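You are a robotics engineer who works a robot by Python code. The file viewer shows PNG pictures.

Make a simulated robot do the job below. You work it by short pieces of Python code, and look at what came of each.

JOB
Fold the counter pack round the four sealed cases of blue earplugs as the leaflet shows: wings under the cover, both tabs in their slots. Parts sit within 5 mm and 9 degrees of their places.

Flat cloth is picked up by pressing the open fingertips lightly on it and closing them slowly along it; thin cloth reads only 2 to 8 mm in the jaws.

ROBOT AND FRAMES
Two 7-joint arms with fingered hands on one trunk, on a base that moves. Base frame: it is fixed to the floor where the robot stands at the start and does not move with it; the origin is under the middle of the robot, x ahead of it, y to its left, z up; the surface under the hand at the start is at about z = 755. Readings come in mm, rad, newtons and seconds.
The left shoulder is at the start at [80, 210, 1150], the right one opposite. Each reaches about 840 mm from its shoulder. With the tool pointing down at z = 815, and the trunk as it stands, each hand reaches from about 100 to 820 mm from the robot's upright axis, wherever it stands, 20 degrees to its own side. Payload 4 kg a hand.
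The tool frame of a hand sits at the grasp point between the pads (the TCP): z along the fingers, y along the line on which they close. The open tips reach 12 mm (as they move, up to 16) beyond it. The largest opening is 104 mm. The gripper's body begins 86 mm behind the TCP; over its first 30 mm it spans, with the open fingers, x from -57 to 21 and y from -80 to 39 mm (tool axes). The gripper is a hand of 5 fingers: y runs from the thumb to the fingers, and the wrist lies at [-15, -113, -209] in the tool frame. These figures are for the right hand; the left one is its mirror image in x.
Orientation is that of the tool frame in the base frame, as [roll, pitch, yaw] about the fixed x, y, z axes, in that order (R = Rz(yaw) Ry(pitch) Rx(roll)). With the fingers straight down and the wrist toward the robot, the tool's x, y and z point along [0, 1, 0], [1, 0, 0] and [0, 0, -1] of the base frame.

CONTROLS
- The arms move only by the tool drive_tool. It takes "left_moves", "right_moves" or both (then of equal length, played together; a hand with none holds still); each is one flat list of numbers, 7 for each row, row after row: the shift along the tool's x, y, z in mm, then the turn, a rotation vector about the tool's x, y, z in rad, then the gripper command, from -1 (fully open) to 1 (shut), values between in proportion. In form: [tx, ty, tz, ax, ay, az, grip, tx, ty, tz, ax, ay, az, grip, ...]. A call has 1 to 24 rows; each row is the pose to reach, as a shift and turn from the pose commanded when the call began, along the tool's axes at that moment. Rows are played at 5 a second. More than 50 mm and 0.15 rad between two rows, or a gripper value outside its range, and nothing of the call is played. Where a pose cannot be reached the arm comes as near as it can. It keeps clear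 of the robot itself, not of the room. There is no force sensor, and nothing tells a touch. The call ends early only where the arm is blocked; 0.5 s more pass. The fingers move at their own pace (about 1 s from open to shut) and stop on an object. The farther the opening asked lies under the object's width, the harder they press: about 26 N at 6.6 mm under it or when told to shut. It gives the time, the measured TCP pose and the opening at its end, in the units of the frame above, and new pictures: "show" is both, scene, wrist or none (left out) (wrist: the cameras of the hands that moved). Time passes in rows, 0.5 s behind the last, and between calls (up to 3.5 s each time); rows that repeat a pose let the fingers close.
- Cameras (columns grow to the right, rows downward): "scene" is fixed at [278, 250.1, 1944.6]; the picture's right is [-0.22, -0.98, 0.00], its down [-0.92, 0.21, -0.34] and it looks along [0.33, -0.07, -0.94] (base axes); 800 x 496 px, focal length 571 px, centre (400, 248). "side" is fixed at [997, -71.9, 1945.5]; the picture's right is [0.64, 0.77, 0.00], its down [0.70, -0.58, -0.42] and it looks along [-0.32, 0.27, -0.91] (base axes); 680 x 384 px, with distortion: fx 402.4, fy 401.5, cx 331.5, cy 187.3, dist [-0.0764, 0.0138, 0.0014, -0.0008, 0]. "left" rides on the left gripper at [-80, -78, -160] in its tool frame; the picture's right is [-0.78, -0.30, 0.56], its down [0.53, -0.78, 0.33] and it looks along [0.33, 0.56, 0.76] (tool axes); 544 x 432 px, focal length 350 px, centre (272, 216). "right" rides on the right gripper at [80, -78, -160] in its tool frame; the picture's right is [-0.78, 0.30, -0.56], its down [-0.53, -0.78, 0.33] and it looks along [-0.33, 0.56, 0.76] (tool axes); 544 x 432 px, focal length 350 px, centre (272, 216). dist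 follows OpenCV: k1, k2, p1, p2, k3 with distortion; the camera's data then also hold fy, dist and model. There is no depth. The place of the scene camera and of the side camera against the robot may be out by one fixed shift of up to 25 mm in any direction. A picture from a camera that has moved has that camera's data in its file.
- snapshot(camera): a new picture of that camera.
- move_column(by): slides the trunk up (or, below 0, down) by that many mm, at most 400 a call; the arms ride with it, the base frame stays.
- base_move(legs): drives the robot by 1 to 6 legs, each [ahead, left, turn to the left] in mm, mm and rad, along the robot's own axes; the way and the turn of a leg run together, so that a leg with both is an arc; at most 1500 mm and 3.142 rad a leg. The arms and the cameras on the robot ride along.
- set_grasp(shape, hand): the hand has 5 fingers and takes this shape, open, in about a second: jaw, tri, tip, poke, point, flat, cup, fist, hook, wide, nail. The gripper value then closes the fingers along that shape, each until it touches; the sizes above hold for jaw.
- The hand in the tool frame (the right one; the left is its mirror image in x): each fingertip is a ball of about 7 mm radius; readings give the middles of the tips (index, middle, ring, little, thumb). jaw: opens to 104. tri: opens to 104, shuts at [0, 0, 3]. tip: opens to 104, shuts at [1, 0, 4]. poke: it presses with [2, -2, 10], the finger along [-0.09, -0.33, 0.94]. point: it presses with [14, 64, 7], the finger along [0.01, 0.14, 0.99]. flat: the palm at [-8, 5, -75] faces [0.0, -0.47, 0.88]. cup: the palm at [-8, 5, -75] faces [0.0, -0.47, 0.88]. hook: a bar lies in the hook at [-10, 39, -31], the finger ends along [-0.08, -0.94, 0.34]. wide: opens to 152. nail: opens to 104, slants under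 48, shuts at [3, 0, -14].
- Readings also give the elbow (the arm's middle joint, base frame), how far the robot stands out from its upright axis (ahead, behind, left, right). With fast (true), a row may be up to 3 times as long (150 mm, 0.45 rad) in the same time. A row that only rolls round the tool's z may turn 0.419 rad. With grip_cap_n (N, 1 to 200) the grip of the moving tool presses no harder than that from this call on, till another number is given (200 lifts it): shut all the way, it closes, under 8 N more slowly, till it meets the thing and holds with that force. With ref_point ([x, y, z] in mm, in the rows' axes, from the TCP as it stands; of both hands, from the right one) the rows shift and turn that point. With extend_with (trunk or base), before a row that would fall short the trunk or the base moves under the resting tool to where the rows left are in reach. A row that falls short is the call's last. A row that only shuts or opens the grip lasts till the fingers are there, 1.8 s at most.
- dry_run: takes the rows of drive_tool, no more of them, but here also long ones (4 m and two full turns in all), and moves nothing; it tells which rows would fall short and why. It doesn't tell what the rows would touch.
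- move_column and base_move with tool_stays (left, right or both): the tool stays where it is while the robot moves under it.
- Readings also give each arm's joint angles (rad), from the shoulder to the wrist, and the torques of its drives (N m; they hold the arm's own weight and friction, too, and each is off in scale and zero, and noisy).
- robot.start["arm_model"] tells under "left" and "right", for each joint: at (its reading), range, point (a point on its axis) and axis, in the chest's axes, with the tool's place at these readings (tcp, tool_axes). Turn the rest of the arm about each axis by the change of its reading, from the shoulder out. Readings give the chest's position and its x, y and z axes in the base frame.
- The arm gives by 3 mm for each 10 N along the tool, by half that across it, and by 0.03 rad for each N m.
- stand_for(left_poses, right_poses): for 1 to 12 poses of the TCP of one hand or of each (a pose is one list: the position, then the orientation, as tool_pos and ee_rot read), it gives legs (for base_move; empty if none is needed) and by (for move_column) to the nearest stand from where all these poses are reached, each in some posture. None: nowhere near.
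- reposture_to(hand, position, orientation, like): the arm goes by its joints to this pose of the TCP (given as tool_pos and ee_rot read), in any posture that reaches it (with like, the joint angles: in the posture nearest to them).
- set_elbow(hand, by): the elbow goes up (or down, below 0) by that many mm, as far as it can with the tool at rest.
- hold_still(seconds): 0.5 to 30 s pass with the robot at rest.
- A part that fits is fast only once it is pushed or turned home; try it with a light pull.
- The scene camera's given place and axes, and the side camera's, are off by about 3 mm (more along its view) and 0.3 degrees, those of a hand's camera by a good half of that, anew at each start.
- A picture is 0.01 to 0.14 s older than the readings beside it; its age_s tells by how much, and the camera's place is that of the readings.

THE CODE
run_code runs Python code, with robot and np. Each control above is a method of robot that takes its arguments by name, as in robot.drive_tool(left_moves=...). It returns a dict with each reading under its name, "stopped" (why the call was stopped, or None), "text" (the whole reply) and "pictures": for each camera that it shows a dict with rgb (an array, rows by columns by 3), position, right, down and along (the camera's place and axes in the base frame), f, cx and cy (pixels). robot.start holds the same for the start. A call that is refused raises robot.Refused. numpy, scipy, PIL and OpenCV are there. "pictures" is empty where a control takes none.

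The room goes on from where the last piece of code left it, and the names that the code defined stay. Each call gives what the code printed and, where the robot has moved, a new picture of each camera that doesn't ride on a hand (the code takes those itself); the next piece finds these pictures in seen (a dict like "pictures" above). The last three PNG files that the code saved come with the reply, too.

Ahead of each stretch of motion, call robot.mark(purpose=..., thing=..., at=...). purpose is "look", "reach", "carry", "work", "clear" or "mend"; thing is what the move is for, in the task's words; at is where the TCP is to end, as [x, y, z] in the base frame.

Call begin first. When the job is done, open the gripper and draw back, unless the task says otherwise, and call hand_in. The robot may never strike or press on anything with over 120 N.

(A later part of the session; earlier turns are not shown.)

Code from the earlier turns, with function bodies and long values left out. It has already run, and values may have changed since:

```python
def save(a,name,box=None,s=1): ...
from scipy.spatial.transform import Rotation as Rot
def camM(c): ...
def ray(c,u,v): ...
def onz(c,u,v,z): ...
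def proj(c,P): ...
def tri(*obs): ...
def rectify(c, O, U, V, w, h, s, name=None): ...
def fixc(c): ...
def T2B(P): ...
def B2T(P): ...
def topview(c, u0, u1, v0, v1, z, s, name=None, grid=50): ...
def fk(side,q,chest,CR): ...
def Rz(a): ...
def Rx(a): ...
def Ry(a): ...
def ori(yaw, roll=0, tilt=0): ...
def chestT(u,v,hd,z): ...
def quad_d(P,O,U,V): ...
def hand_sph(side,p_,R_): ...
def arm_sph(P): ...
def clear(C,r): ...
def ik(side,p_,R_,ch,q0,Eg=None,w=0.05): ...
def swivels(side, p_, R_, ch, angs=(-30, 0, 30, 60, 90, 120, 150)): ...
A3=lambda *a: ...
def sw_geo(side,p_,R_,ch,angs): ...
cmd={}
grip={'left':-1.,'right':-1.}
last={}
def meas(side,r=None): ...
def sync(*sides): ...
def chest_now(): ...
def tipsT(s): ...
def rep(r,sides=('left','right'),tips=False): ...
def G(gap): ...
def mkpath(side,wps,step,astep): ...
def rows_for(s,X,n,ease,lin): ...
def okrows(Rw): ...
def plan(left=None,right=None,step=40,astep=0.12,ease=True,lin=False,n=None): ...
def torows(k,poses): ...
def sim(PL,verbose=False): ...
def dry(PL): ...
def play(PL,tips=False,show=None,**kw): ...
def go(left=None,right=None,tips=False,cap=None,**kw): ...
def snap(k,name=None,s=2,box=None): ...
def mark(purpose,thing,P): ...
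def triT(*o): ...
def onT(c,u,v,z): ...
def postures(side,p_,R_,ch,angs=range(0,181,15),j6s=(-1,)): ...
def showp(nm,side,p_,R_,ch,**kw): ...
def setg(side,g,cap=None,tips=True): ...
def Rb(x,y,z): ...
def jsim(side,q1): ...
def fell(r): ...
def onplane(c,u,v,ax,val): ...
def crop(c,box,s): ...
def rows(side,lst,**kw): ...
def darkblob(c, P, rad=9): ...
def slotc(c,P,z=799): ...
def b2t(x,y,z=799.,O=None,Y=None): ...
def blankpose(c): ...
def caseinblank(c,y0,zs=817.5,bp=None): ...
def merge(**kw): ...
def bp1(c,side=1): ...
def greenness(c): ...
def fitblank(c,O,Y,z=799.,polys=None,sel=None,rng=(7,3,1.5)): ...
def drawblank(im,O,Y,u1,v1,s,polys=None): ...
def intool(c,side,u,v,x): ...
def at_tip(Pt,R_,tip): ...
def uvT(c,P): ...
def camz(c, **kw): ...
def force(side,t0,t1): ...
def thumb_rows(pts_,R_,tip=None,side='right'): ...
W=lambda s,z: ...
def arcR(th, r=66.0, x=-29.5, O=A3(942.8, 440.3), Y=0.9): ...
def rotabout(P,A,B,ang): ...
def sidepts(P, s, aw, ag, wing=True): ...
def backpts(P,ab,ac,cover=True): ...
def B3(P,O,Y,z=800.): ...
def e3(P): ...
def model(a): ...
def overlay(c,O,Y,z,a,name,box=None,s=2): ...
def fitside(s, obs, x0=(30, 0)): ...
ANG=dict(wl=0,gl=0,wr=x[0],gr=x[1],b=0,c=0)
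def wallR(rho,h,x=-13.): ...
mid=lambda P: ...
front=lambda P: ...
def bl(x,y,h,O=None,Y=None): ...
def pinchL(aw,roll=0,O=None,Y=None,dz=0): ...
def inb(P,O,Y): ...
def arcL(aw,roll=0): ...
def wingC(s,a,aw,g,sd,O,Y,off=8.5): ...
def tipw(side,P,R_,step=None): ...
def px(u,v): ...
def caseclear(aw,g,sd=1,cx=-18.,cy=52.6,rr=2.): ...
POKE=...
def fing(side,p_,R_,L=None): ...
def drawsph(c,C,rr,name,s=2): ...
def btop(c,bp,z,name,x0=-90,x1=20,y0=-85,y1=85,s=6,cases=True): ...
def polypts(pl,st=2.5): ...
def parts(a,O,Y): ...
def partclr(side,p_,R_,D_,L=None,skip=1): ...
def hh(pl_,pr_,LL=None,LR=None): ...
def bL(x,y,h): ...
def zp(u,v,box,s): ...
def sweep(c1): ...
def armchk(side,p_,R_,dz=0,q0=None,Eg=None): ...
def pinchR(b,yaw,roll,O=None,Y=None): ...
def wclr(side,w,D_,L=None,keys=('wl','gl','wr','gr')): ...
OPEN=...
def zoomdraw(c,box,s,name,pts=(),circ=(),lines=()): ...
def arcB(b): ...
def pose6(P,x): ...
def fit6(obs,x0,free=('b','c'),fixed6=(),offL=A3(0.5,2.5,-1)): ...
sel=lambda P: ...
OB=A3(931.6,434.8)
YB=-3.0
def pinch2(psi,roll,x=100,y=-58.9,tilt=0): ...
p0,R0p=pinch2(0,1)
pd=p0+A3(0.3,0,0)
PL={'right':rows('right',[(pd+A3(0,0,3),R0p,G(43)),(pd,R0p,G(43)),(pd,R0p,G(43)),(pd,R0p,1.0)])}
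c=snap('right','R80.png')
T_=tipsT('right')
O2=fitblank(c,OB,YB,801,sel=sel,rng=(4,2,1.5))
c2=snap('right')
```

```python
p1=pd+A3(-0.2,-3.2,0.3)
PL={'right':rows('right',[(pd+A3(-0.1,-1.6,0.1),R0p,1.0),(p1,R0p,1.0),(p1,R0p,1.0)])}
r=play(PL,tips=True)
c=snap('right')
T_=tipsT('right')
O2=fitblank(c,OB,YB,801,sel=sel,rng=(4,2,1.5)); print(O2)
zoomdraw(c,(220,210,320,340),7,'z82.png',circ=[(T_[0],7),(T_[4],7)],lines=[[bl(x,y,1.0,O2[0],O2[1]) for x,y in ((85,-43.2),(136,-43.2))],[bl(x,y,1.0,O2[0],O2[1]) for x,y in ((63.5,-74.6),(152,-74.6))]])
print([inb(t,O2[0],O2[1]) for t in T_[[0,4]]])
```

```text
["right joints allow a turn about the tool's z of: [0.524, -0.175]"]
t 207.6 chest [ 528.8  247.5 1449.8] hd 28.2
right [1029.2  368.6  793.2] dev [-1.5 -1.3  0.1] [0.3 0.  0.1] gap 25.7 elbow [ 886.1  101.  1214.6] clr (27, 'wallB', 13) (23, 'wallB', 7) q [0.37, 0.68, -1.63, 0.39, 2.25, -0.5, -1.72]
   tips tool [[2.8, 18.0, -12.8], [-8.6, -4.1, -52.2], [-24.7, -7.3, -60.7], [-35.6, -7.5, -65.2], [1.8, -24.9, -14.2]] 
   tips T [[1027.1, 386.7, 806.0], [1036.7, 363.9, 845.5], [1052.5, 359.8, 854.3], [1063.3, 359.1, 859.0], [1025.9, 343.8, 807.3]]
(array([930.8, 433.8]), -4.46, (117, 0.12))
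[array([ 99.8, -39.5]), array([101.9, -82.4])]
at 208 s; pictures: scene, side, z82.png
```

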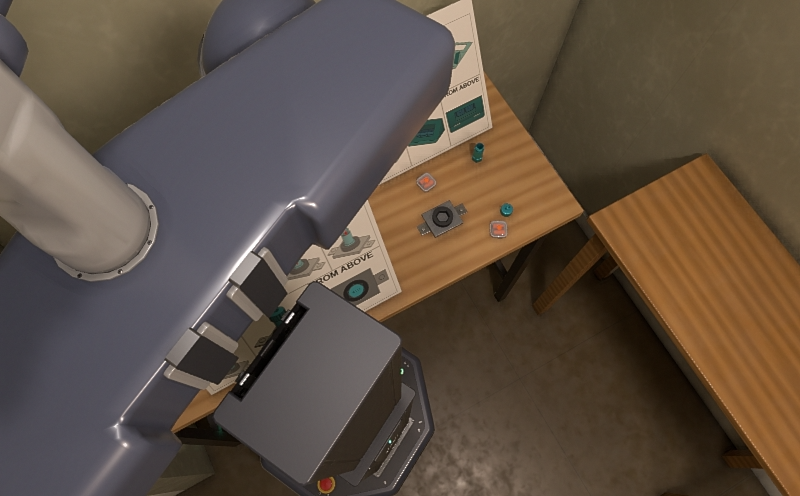

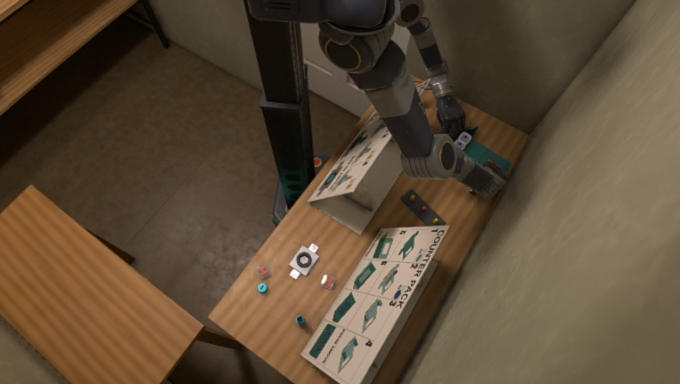

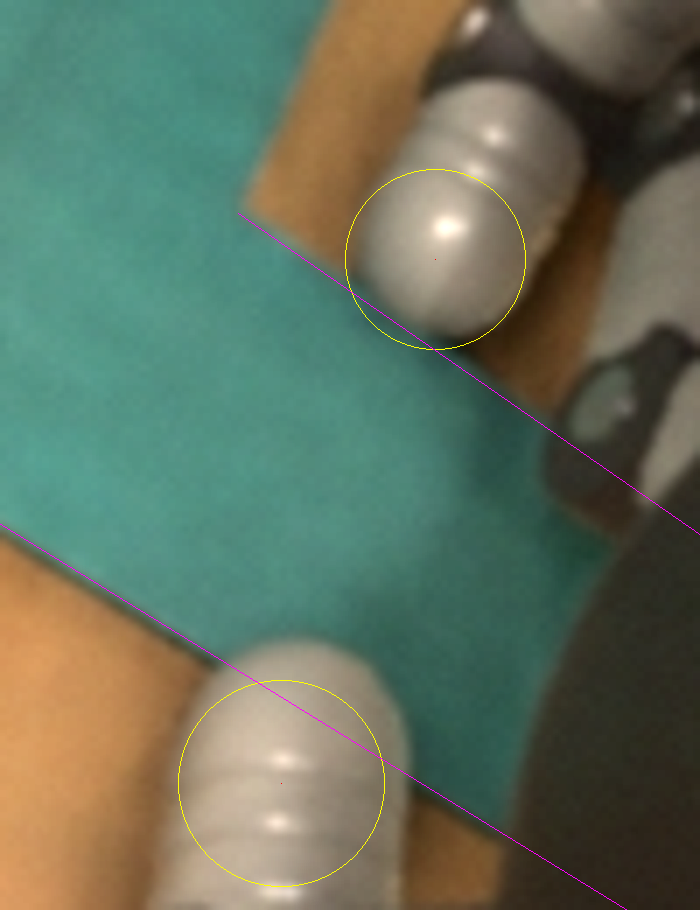

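```python
OB,YB=O2[0],O2[1]
gA=bl(0,0,-0.2); gB=bl(0,-10,-0.2); ax=(gB-gA)/10
Mp=bl(100.5,-58.9,0); pc0,Rc0=cmd['right']; nM2=Rc0.T@(Mp-pc0); print(nM2)
def arc3(psi,dz=0):
    M=rotabout(Mp,gA,gB,psi)[0]
    ro=np.interp(psi,[0,26,40,50,56],[0,28.5,42,47.5,50])
    R_=Rot.from_rotvec(ax*np.radians(ro)).as_matrix()@Rc0
    return (M-R_@nM2+A3(0,0,dz),R_,1.0)
PL={'right':rows('right',[arc3(p) for p in (1.5,4,7.5,11.5,15.5,19.5,23.5,27,30,32)])}
sim(PL); print(PL['right'][-1][0])
mark('work','back panel of the counter pack',arc3(54)[0])
r=play(PL,tips=True)
cR=snap('right','R83.png'); cL=snap('left','L83.png')
```

```text
[ 4.1 -2.9 -6.9]
sim right 10 rows arm (32, 'wallB', 13, 0) hand (23, 'wallB', 7, 0) err 0.1 elbow [ 943.8   99.9 1278. ] [0.44, 0.91, -2.48, 1.07, 2.58, 0.6, -1.68]
[1018.5  370.9  849.9]
["right joints allow a turn about the tool's z of: [1.92, -0.524]"]
t 210.0 chest [ 529.4  247.7 1449.5] hd 28.2
right [1016.8  371.9  849.9] dev [-1.8  1.   0. ] [ 0.   0.3 -0.2] gap 25.0 elbow [ 940.6   96.9 1275.6] clr (86, 'K', 13) (53, 'Ks1', 8) q [0.45, 0.91, -2.48, 1.08, 2.59, 0.61, -1.69]
   tips tool [[2.8, 18.0, -12.8], [-9.0, -1.3, -59.3], [-24.8, -4.6, -64.6], [-37.1, -6.3, -70.8], [1.7, -24.3, -14.1]] 
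   tips T [[1008.2, 390.5, 858.5], [990.2, 372.9, 903.7], [999.9, 369.2, 917.1], [1006.3, 367.3, 929.3], [1005.9, 348.3, 860.8]]
at 210 s; pictures: scene, side, R83.png, L83.png
```

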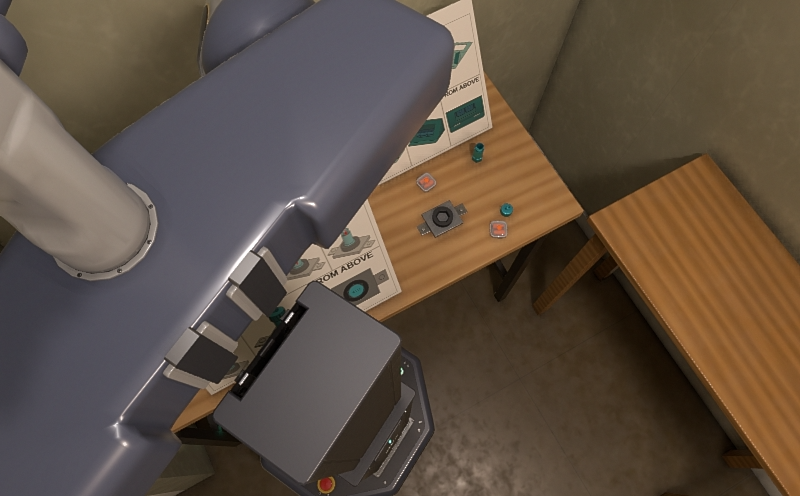

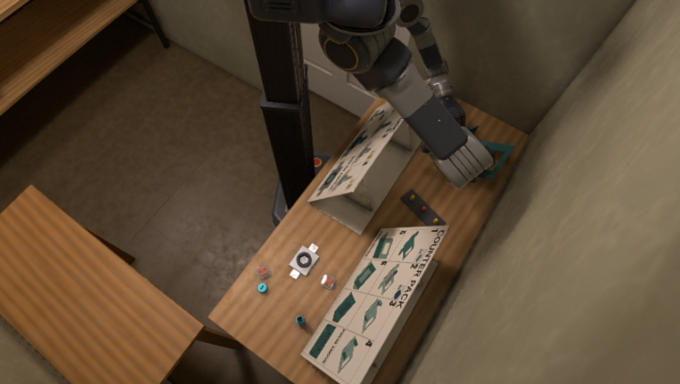

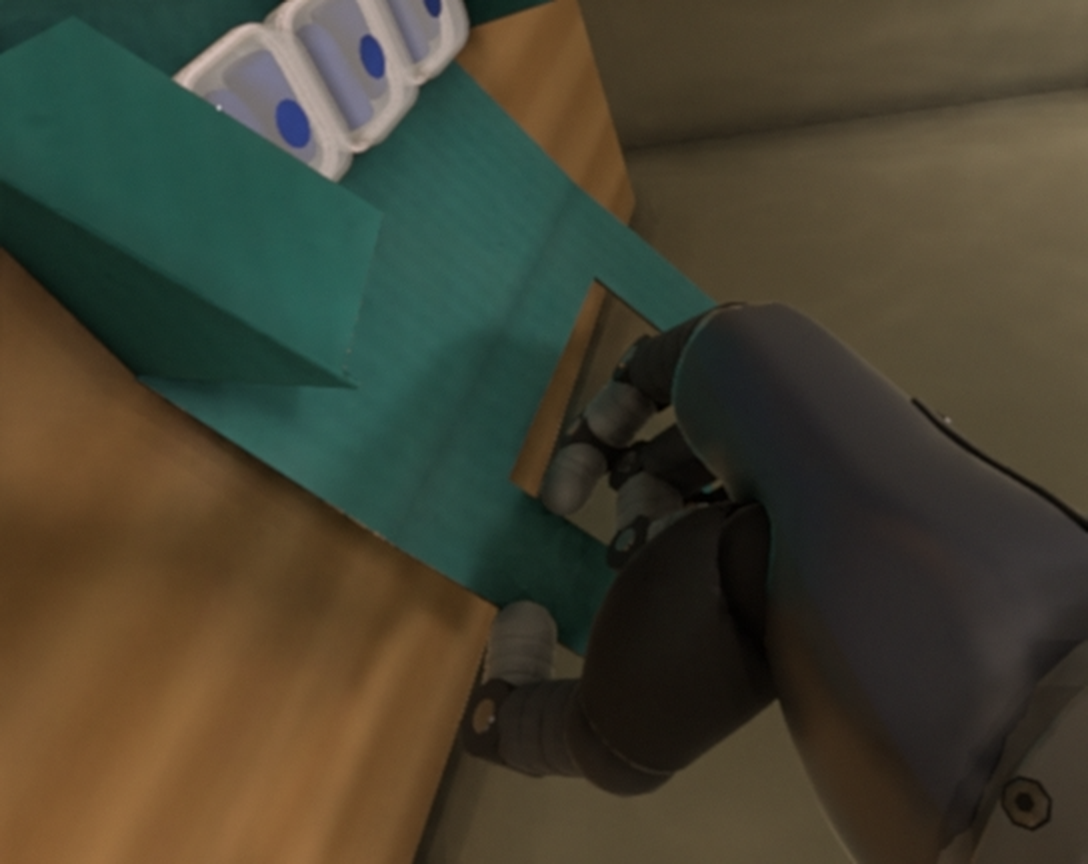

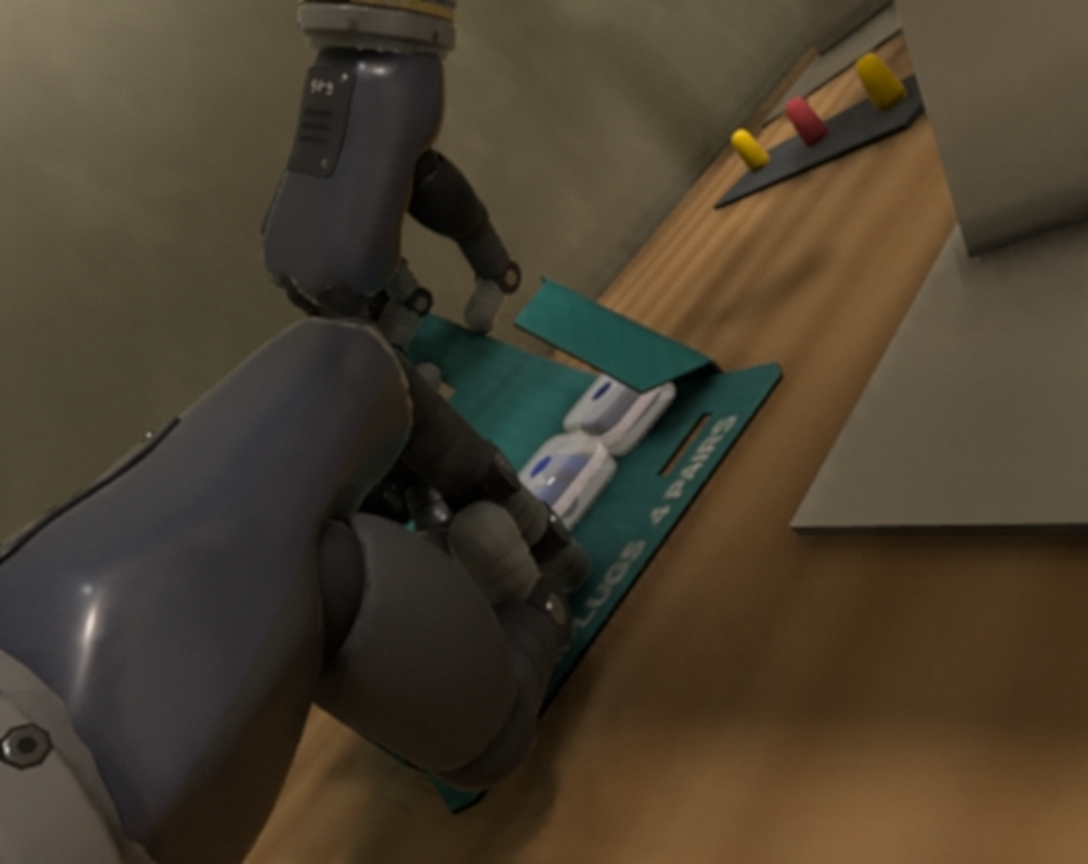

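```python
PL={'right':rows('right',[arc3(p) for p in (34,37.5,41.5,45.5,49,52,54.5,56)])}
sim(PL); dry(PL)
print(hh(cmd['left'],PL['right'][-1],POKE,OPEN))
```

```text
sim right 8 rows arm (21, 'K', 13, 7) hand (19, 'K', 0, 7) err 0.0 elbow [ 930.5  109.4 1259.5] [0.4, 0.83, -2.5, 1.19, 2.59, 1.02, -1.89]
every row is in reach
right fingertips at the last pose, as now bent (base frame): [[837.0, 640.0, 887.0], [813.0, 615.0, 926.0], [819.0, 614.0, 942.0], [822.0, 614.0, 955.0], [846.0, 599.0, 890.0]]
(75, 7, 4)
at 210 s; pictures: scene, side
```

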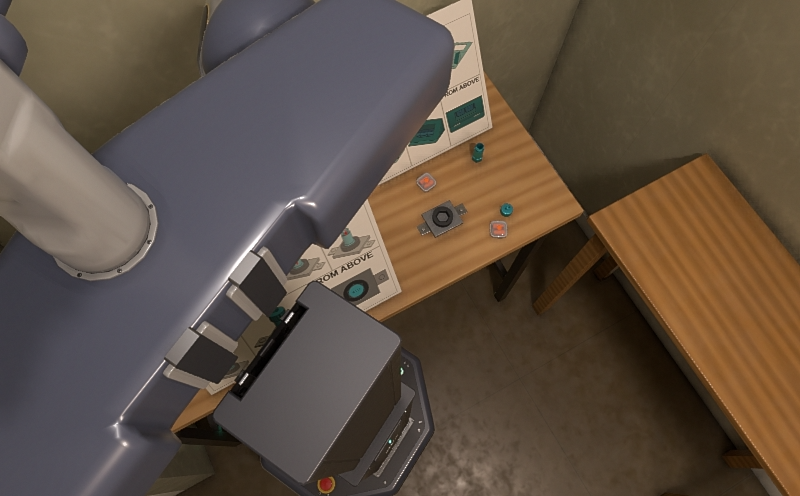

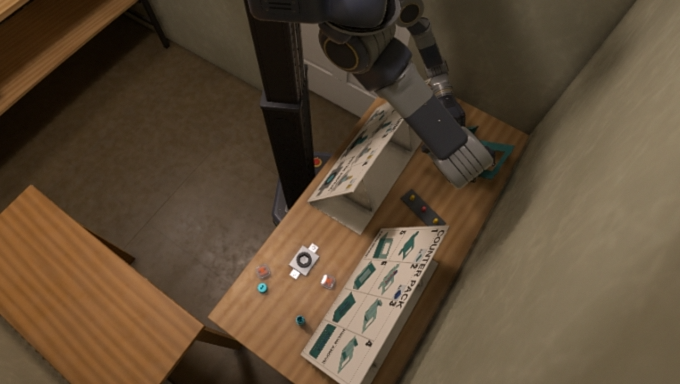

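```python
PL={'right':rows('right',[arc3(p) for p in (34,37.5,41.5,45.5,49,52,54,55)])}
r=play(PL,tips=True)
cR=snap('right','R84.png'); cL=snap('left','L84.png')
```

```text
["right joints allow a turn about the tool's z of: [1.571, -0.349]"]
t 211.8 chest [ 529.1  247.6 1449.8] hd 28.2
right [990.3 374.6 880.9] dev [-1.3  1.6 -0. ] [0.1 0.  0.1] gap 24.9 elbow [ 896.9   59.8 1232.6] clr (21, 'K', 13) (20, 'K', 0) q [0.62, 0.7, -2.36, 1.19, 2.4, 0.89, -2.08]
   tips tool [[2.8, 18.0, -12.8], [-9.0, -1.3, -59.3], [-24.8, -4.6, -64.6], [-37.1, -6.3, -70.8], [1.7, -24.3, -14.1]] 
   tips T [[979.8, 393.4, 886.6], [950.3, 376.5, 925.5], [956.0, 373.1, 941.2], [959.0, 371.4, 954.6], [976.9, 351.2, 889.0]]
at 212 s; pictures: scene, side, R84.png, L84.png
```

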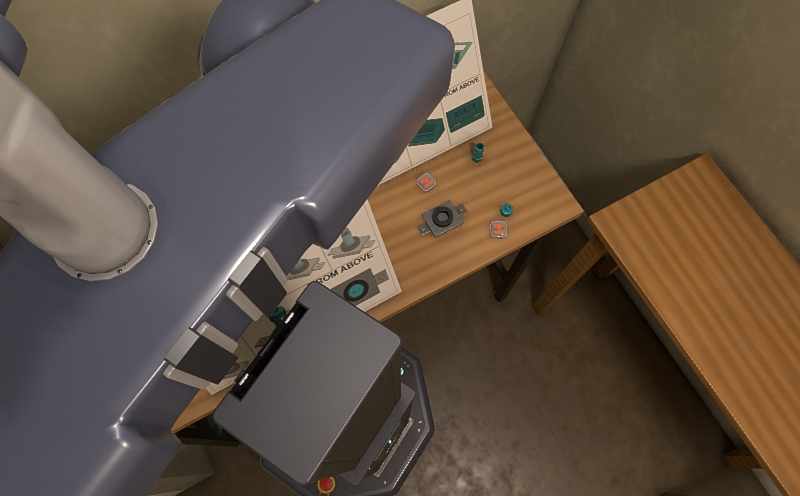

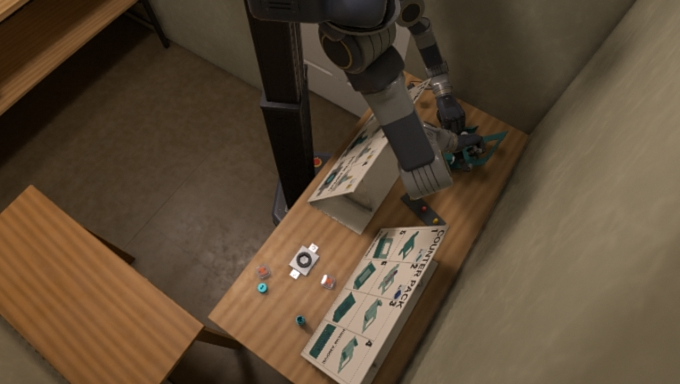

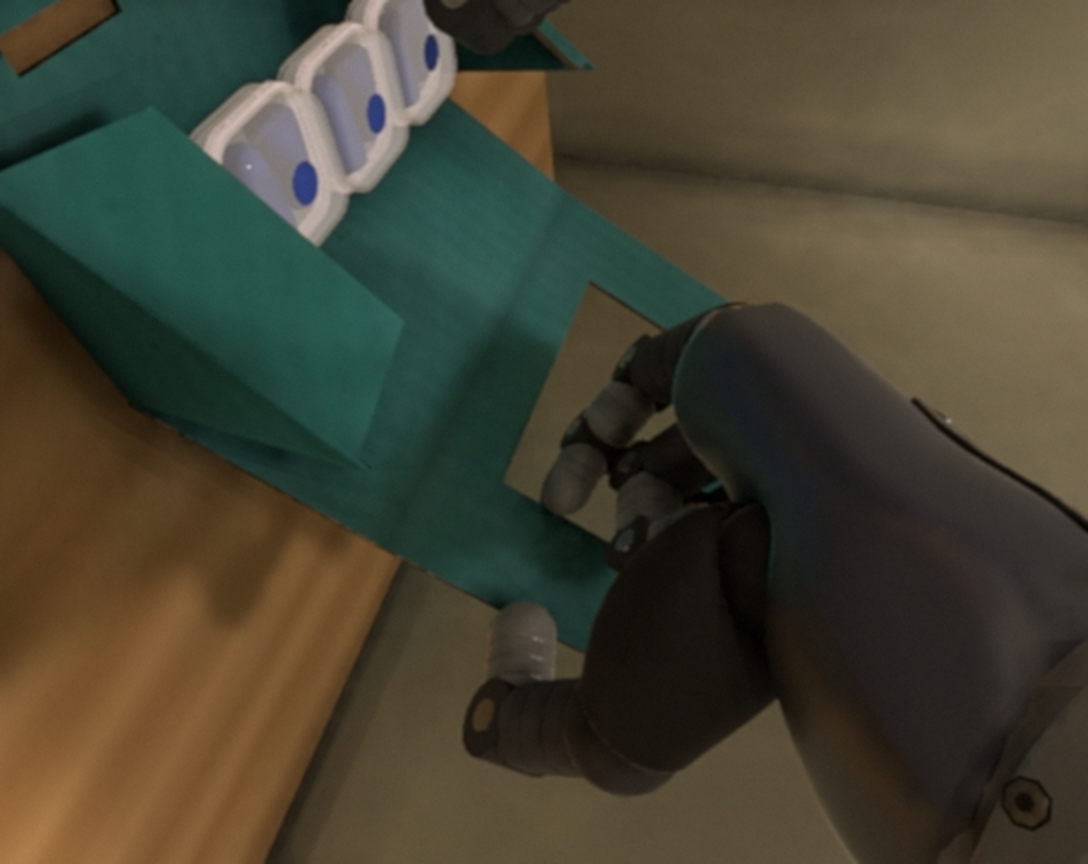

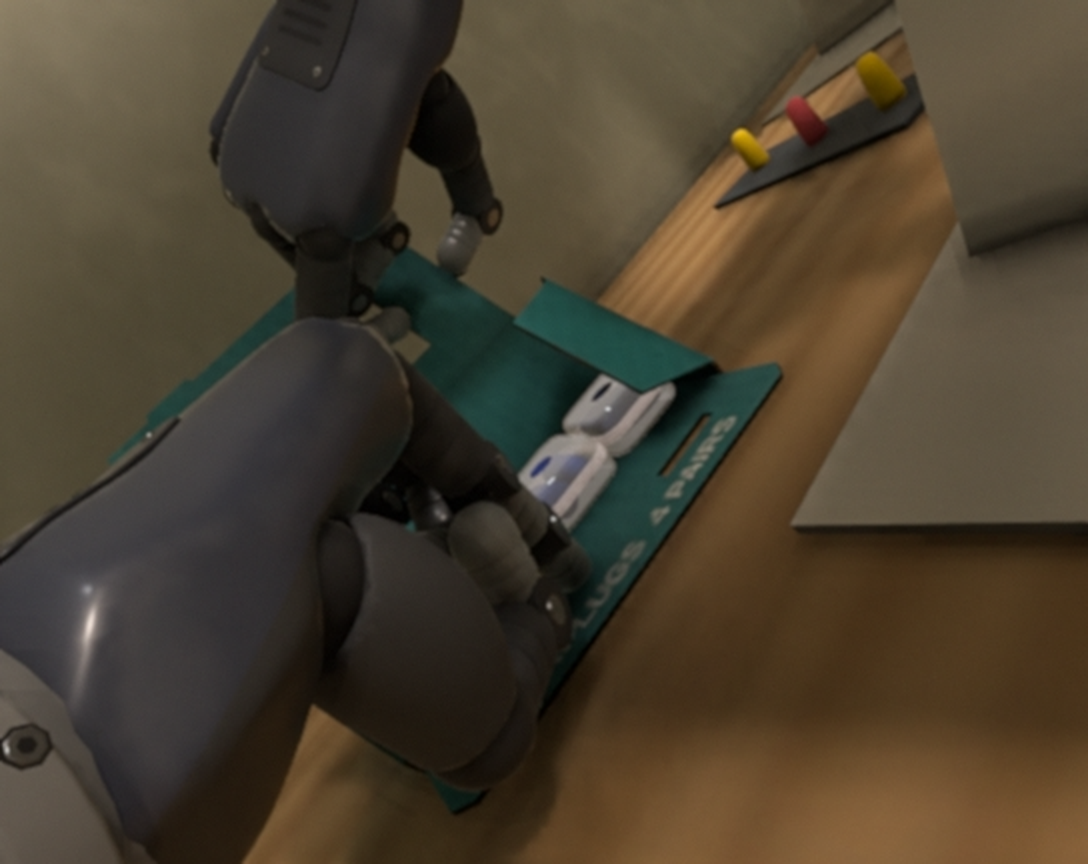

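```python
r=robot.hold_still(seconds=4.0); last['r']=r
lst=[arc3(p) for p in (53,49,44,39,35,32)]
PL={'right':rows('right',lst+[(lst[-1][0],lst[-1][1],G(60))])}
mark('clear','back panel of the counter pack',lst[-1][0])
r=play(PL,tips=True)
cR=snap('right','R85.png'); cL=snap('left','L85.png')
```

```text
["right joints allow a turn about the tool's z of: [1.92, -0.524]"]
t 218.5 chest [ 529.7  247.9 1449.7] hd 28.2
right [1017.2  372.5  850.3] dev [-1.3  1.6  0.4] [ 0.1 -0.   0.1] gap 60.1 elbow [ 896.8   43.3 1232. ] clr (85, 'K', 12) (54, 'Ks1', 8) q [0.69, 0.73, -2.21, 1.08, 2.51, 0.46, -2.1]
   tips tool [[-0.2, 37.2, -6.1], [-9.0, -3.8, -48.0], [-24.4, -6.4, -56.8], [-35.9, -8.4, -62.6], [0.1, -37.8, -6.2]] 
   tips T [[1015.9, 409.9, 854.9], [996.7, 370.4, 894.7], [1004.0, 367.5, 910.8], [1010.0, 365.4, 922.2], [1011.5, 335.0, 855.8]]
at 219 s; pictures: scene, side, R85.png, L85.png
```

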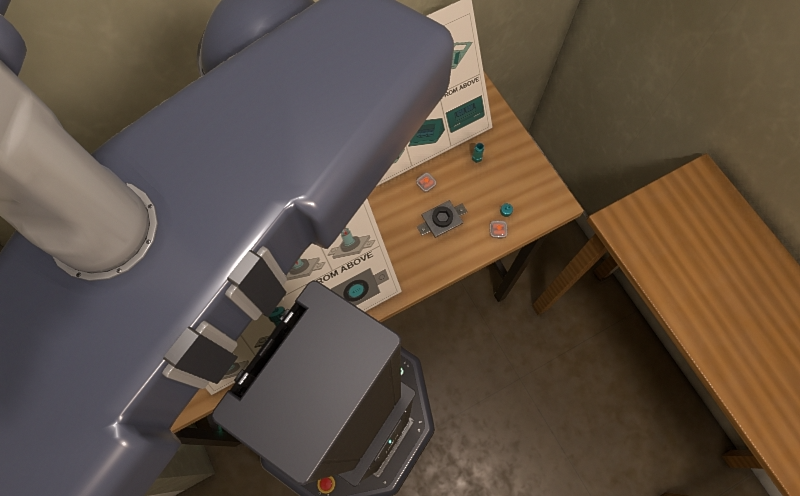

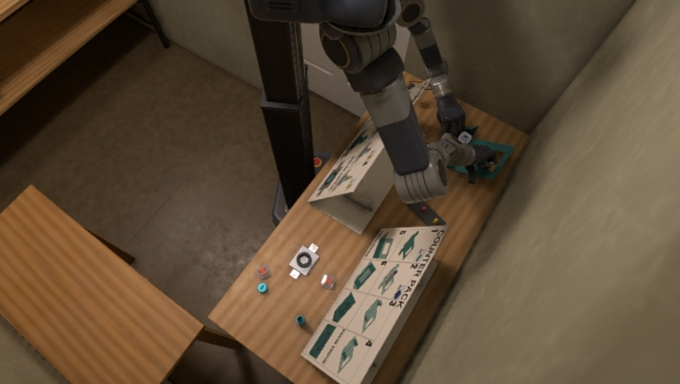

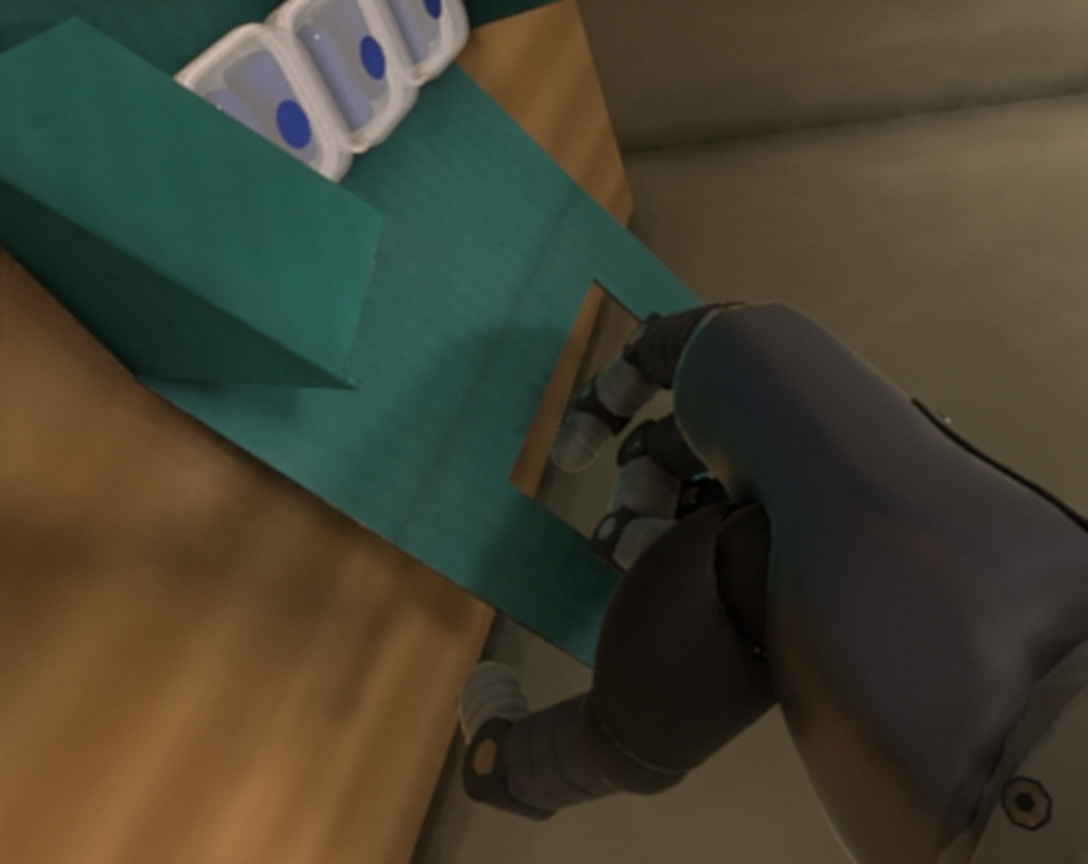

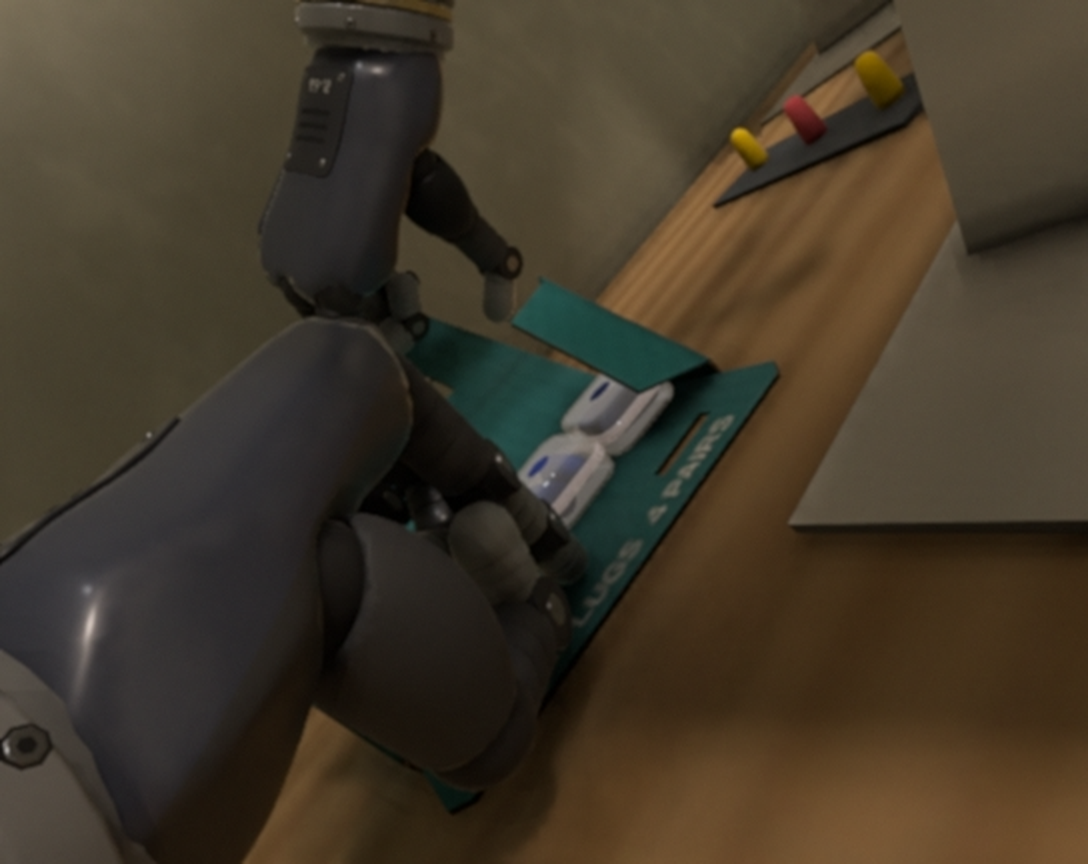

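```python
ANG.update(b=30,c=0)
obs=[('R',cR,'hR',px(135,380)),('R',cR,'wnR',px(511,480)),('R',cR,'wnL',px(596,281)),('R',cR,'rtop',px(357,388)),('R',cR,'rtip',px(382,214)),('R',cR,'rnear',px(76,18))]
x,a,res=fit6(obs,[931,434,800,-4,0,0],free=('b','wr','gr'),fixed6=(2,4,5)); print(x,a,res)
overlay(cR,x[:2],x[3],800,a,'ovR.png')
```

```text
[933.5 435.3 800.   -4.4   0.    0. ] {'wl': 79, 'gl': 76, 'wr': np.float64(88.07219526039752), 'gr': np.float64(70.131901789952), 'b': np.float64(32.76023149299521), 'c': 0} [1.4 1.8 0.7 0.6 0.2 0.3]
at 219 s; pictures: ovR.png
```

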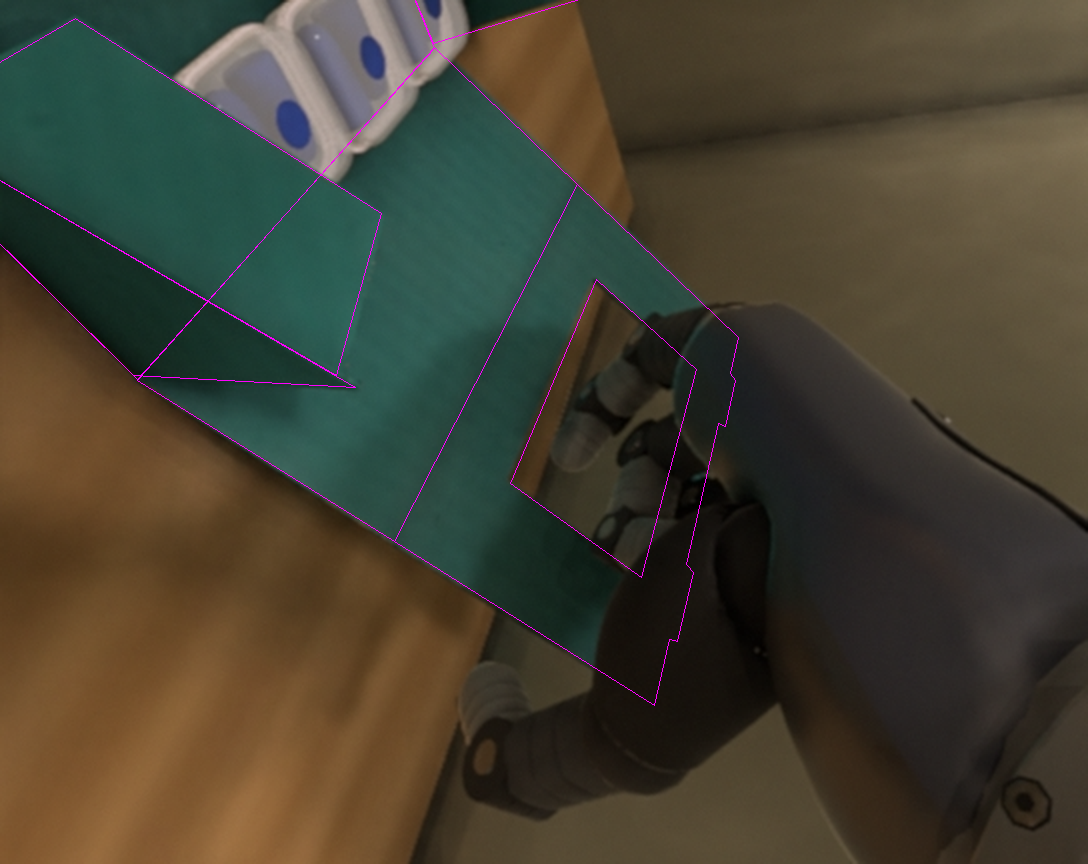

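```python
OB=x[:2].copy(); YB=-4.4; ANG.update(b=32,c=0,wr=88,gr=72)
def seg(a,b,r0,r1,n=5): return [(tuple(A3(*a)+(A3(*b)-A3(*a))*t),r0+(r1-r0)*t) for t in np.linspace(0,1,n)]
FLAT=seg((10,102,-24),(7,28,-68),7,11,8)+seg((-10,106,-20),(-10,28,-68),7,11,8)+seg((-31,100,-26),(-28,26,-72),7,11,8)+seg((-54,80,-42),(-45,20,-78),7,11,7)+seg((42,35,-50),(8,-42,-75),8,15,7)
def cover_pt(b,c,d,y=-60,off=0):
    return B3(backpts(A3(63.5+d,y,-off),b,c),OB,YB,800)[0]
ch=chest_now(); q0=np.array(last['r']['right_joint angles'])
for (b,c,d) in ((32,0,62),(60,5,66),(88,10,72),(90,50,72),(90,90,72),(90,135,72)):
    out=[]
    Pt=cover_pt(b,c,d,-58,8)
    for yaw in (60,70,80,90,100,110):
        for roll in (-15,0,15):
            for tilt in (-12,0,12):
                R_=ori(yaw,roll,tilt); p_=Pt-R_@A3(10,102,-24)
                q,e,P=ik('right',p_,R_,ch,q0)
                a_=clear(*arm_sph(P)); h_=clear(*hand_sph('right',p_,R_)); f_=clear(*fing('right',p_,R_,FLAT))
                if e<1: out.append((min(a_[0],h_[0],f_[0]+15),yaw,roll,tilt,a_[:2],h_[:2],f_[:2]))
    out.sort(reverse=True); print(b,c,Pt); 
    for o in out[:9]: print('   ',o)
```

```text
32 0 [1039.4  369.   859.7]
    (45, 60, 15, -12, (63, 'C'), (63, 'C'), (30, 'wallB'))
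    (42, 60, 15, 0, (83, 'C'), (63, 'wallB'), (27, 'wallB'))
    (36, 60, 0, 0, (46, 'C'), (52, 'wallB'), (21, 'wallB'))
    (34, 70, 15, 0, (54, 'C'), (46, 'wallB'), (19, 'wallB'))
    (34, 60, -15, 12, (48, 'wallB'), (40, 'wallB'), (19, 'wallB'))
    (28, 80, 15, 0, (29, 'C'), (30, 'wallB'), (13, 'wallB'))
    (27, 70, 15, -12, (29, 'C'), (27, 'C'), (22, 'wallB'))
    (27, 70, 0, 12, (58, 'wallB'), (31, 'wallB'), (12, 'wallB'))
    (24, 60, 0, -12, (26, 'C'), (24, 'C'), (23, 'wallB'))
60 5 [995.8 372.3 911.4]
    (77, 60, -15, 12, (80, 'C'), (82, 'C'), (62, 'wallB'))
    (66, 80, 15, 0, (72, 'C'), (66, 'K'), (57, 'wallB'))
    (63, 70, 0, 0, (65, 'C'), (63, 'C'), (57, 'wallB'))
    (60, 80, 0, 12, (71, 'wallB'), (60, 'wallB'), (49, 'wallB'))
    (56, 70, -15, 12, (58, 'wallB'), (56, 'wallB'), (54, 'wallB'))
    (48, 60, 0, -12, (53, 'K'), (48, 'K'), (66, 'wallB'))
    (47, 90, 15, 0, (49, 'C'), (47, 'C'), (52, 'wallB'))
    (47, 60, -15, 0, (49, 'C'), (47, 'C'), (63, 'wallB'))
    (46, 100, 15, 12, (59, 'wallB'), (46, 'wallB'), (50, 'wallB'))
88 10 [929.2 377.4 935.9]
    (88, 110, 15, 12, (96, 'wallB'), (88, 'K'), (112, 'wallB'))
    (75, 70, -15, 12, (108, 'C'), (75, 'K'), (111, 'Ks1'))
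    (74, 90, 0, 12, (108, 'wallB'), (74, 'K'), (112, 'wallB'))
    (73, 80, -15, 12, (73, 'wallB'), (90, 'wallB'), (114, 'wallB'))
    (65, 100, 0, 12, (65, 'wallB'), (76, 'wallB'), (106, 'wallB'))
    (63, 110, 15, 0, (65, 'C'), (63, 'C'), (107, 'wallB'))
    (63, 100, 0, 0, (65, 'C'), (63, 'C'), (103, 'wallB'))
    (60, 90, 0, 0, (70, 'C'), (60, 'K'), (112, 'wallB'))
    (59, 90, -15, 12, (61, 'wallB'), (59, 'wallB'), (105, 'wallB'))
90 50 [879.2 381.3 915.9]
    (75, 110, 0, 0, (75, 'C'), (75, 'C'), (84, 'Ks1'))
    (68, 100, -15, 12, (68, 'wallB'), (80, 'wallB'), (84, 'Ks1'))
    (66, 110, 0, 12, (66, 'wallB'), (71, 'K'), (84, 'Ks1'))
    (62, 100, -15, 0, (62, 'C'), (63, 'C'), (83, 'Ks1'))
    (62, 90, -15, 12, (75, 'wallB'), (62, 'K'), (77, 'Ks1'))
    (53, 110, -15, 12, (55, 'wallB'), (53, 'wallB'), (84, 'Ks1'))
    (49, 110, 15, 0, (80, 'C'), (49, 'K'), (79, 'Ks1'))
    (49, 90, -15, 0, (62, 'C'), (49, 'K'), (72, 'Ks1'))
    (44, 100, 0, 12, (120, 'C'), (44, 'K'), (77, 'Ks1'))
90 90 [857.3 383.  871.5]
    (74, 110, -15, 12, (77, 'wallB'), (75, 'wallB'), (59, 'Ks1'))
    (64, 110, 0, 0, (64, 'C'), (68, 'K'), (59, 'Ks1'))
    (61, 110, -15, 0, (62, 'C'), (61, 'wallB'), (64, 'Ks1'))
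    (54, 100, -15, 12, (81, 'wallB'), (54, 'K'), (49, 'Ks1'))
    (53, 100, -15, 0, (53, 'C'), (64, 'C'), (53, 'Ks1'))
    (52, 110, 15, 0, (76, 'C'), (52, 'K'), (56, 'Ks1'))
    (45, 110, 0, 12, (78, 'wallB'), (45, 'K'), (54, 'Ks1'))
    (38, 100, 0, 0, (71, 'C'), (38, 'K'), (48, 'Ks1'))
    (37, 90, -15, 0, (58, 'C'), (37, 'K'), (42, 'Ks1'))
90 135 [872.7 381.8 818.2]
    (81, 110, 0, 12, (93, 'C'), (81, 'K'), (68, 'Ks1'))
    (77, 100, -15, 12, (82, 'C'), (83, 'K'), (62, 'Ks1'))
    (60, 110, -15, 12, (62, 'wallB'), (60, 'wallB'), (73, 'Ks1'))
    (60, 90, -15, 12, (75, 'C'), (60, 'K'), (51, 'Ks1'))
    (59, 100, 15, 0, (59, 'K'), (61, 'K'), (57, 'Ks1'))
    (52, 110, 15, 0, (52, 'C'), (58, 'C'), (70, 'Ks1'))
    (50, 90, 0, 0, (63, 'C'), (50, 'K'), (48, 'Ks1'))
    (49, 100, 0, 0, (49, 'C'), (57, 'C'), (61, 'Ks1'))
    (49, 80, -15, 0, (50, 'C'), (49, 'C'), (43, 'Ks1'))
at 219 s; pictures: none, as the robot has not moved
```

```python
IT=A3(10,102,-24)
Rs=ori(66,10,0); ps=A3(1018,322,880)-Rs@IT; print(ps)
p_,R_=cmd['right']
wps=[(p_-R_@A3(0,0,22)+A3(0,-4,0),R_,G(70),14),(A3(1000,300,876),ori(76,22,0),-1.0),(ps,Rs,-1.0)]
PL=plan(right=wps,step=32,astep=0.11)
D_=parts(ANG,OB,YB)
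NO=[((0,37+19*t,-6+9*t),7) for t in (0,1)]+[((0,-38-19*t,-6+8*t),7) for t in (0,1)]+OPEN[1:14]+OPEN[15:]
for w in PL['right']: print(w[0],round(w[2],2),partclr('right',w[0],w[1],D_,NO,0))
sim(PL); dry(PL)
print('flat clr',partclr('right',ps,Rs,D_,FLAT,0),fing('right',ps,Rs,FLAT)[0][:,2].min(),fing('right',ps,Rs,OPEN)[0][[0,14]])
```

```text
[989.3 223.1 858.1]
[1012.2  370.6  858.8] -0.21 {'c': (9, 1)}
[1006.4  368.4  867.2] -0.32 {'c': (13, 1)}
[1003.8  356.6  871.1] -0.55 {}
[1001.6  328.   874.5] -0.86 {'c': (10, 1)}
[999.8 297.2 876. ] -1.0 {'c': (9, 1)}
[996.7 269.6 872.4] -1.0 {}
[992.7 243.8 865.2] -1.0 {}
[989.3 223.1 858.1] -1.0 {}
sim right 8 rows arm (44, 'C', 13, 7) hand (42, 'C', 0, 7) err 0.0 elbow [ 875.9  -75.6 1282.5] [1.22, 0.93, -2.47, 1.34, 2.81, 0.23, -1.98]
every row is in reach
right fingertips at the last pose, as now bent (base frame): [[896.0, 517.0, 863.0], [892.0, 477.0, 907.0], [905.0, 471.0, 918.0], [915.0, 469.0, 925.0], [885.0, 443.0, 864.0]]
flat clr {} 879.5337325412899 [[1011.9  274.3  855. ]
 [ 966.5  170.9  856.1]]
at 219 s; pictures: scene, side
```

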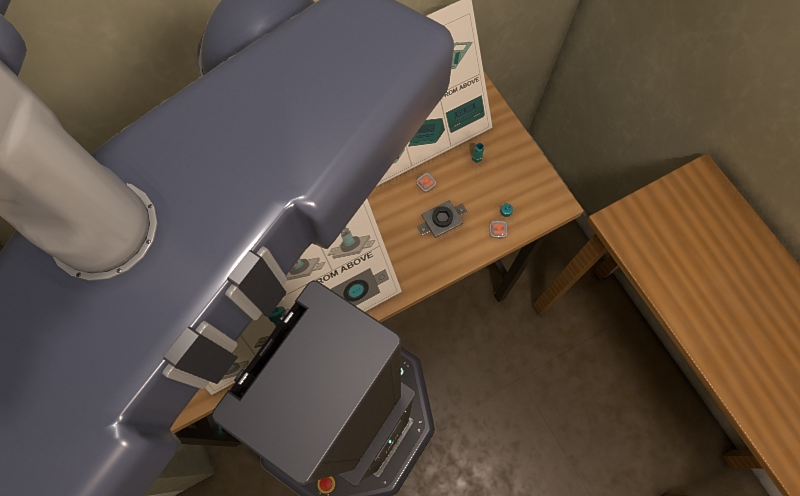

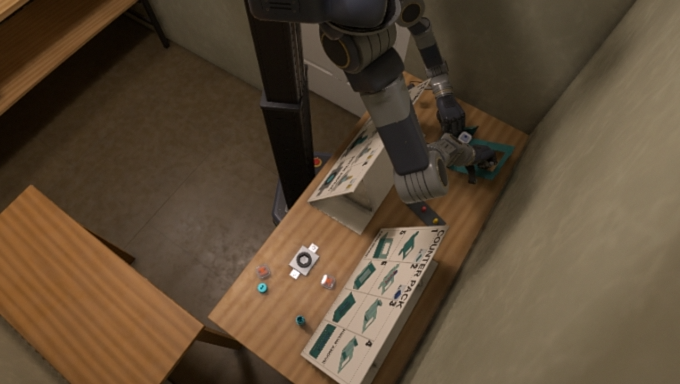

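```python
mark('reach','back panel of the counter pack',ps)
r=play(PL,tips=False,grip_cap_n=200)
r=robot.set_grasp(shape='flat',hand='right'); grip['right']=-1; rep(r,('right',),True)
cR=snap('right','R86.png'); cL=snap('left','L86.png')
```

```text
["right joints allow a turn about the tool's z of: [2.269, -3.316]"]
t 220.8 chest [ 529.5  247.3 1449.8] hd 28.2
right [990.1 224.4 856.3] dev [ 0.8  1.3 -1.8] [ 0.2 -0.2 -0.2] gap 97.3 elbow [ 880.4  -71.2 1286.2] clr (45, 'C', 13) (42, 'C', 0) q [1.2, 0.94, -2.49, 1.34, 2.7, 0.24, -1.85]
t 221.7 chest [ 529.6  247.3 1449.8] hd 28.2
right [990.2 224.7 856.3] dev [ 0.9  1.6 -1.8] [ 0.2 -0.3 -0.1] gap 0.0 elbow [ 882.7  -72.6 1283.5] clr (46, 'C', 13) (42, 'C', 0) q [1.2, 0.94, -2.49, 1.34, 2.71, 0.24, -1.85]
   tips tool [[10.2, 92.7, -19.6], [-13.2, 100.4, -12.9], [-32.3, 90.1, -17.4], [-55.1, 69.1, -30.4], [45.7, 53.2, -46.2]] 
   tips T [[1015.6, 314.8, 874.2], [1040.9, 311.9, 871.8], [1053.1, 295.2, 879.6], [1062.9, 267.7, 896.3], [963.3, 294.8, 893.9]]
at 222 s; pictures: scene, side, R86.png, L86.png
```

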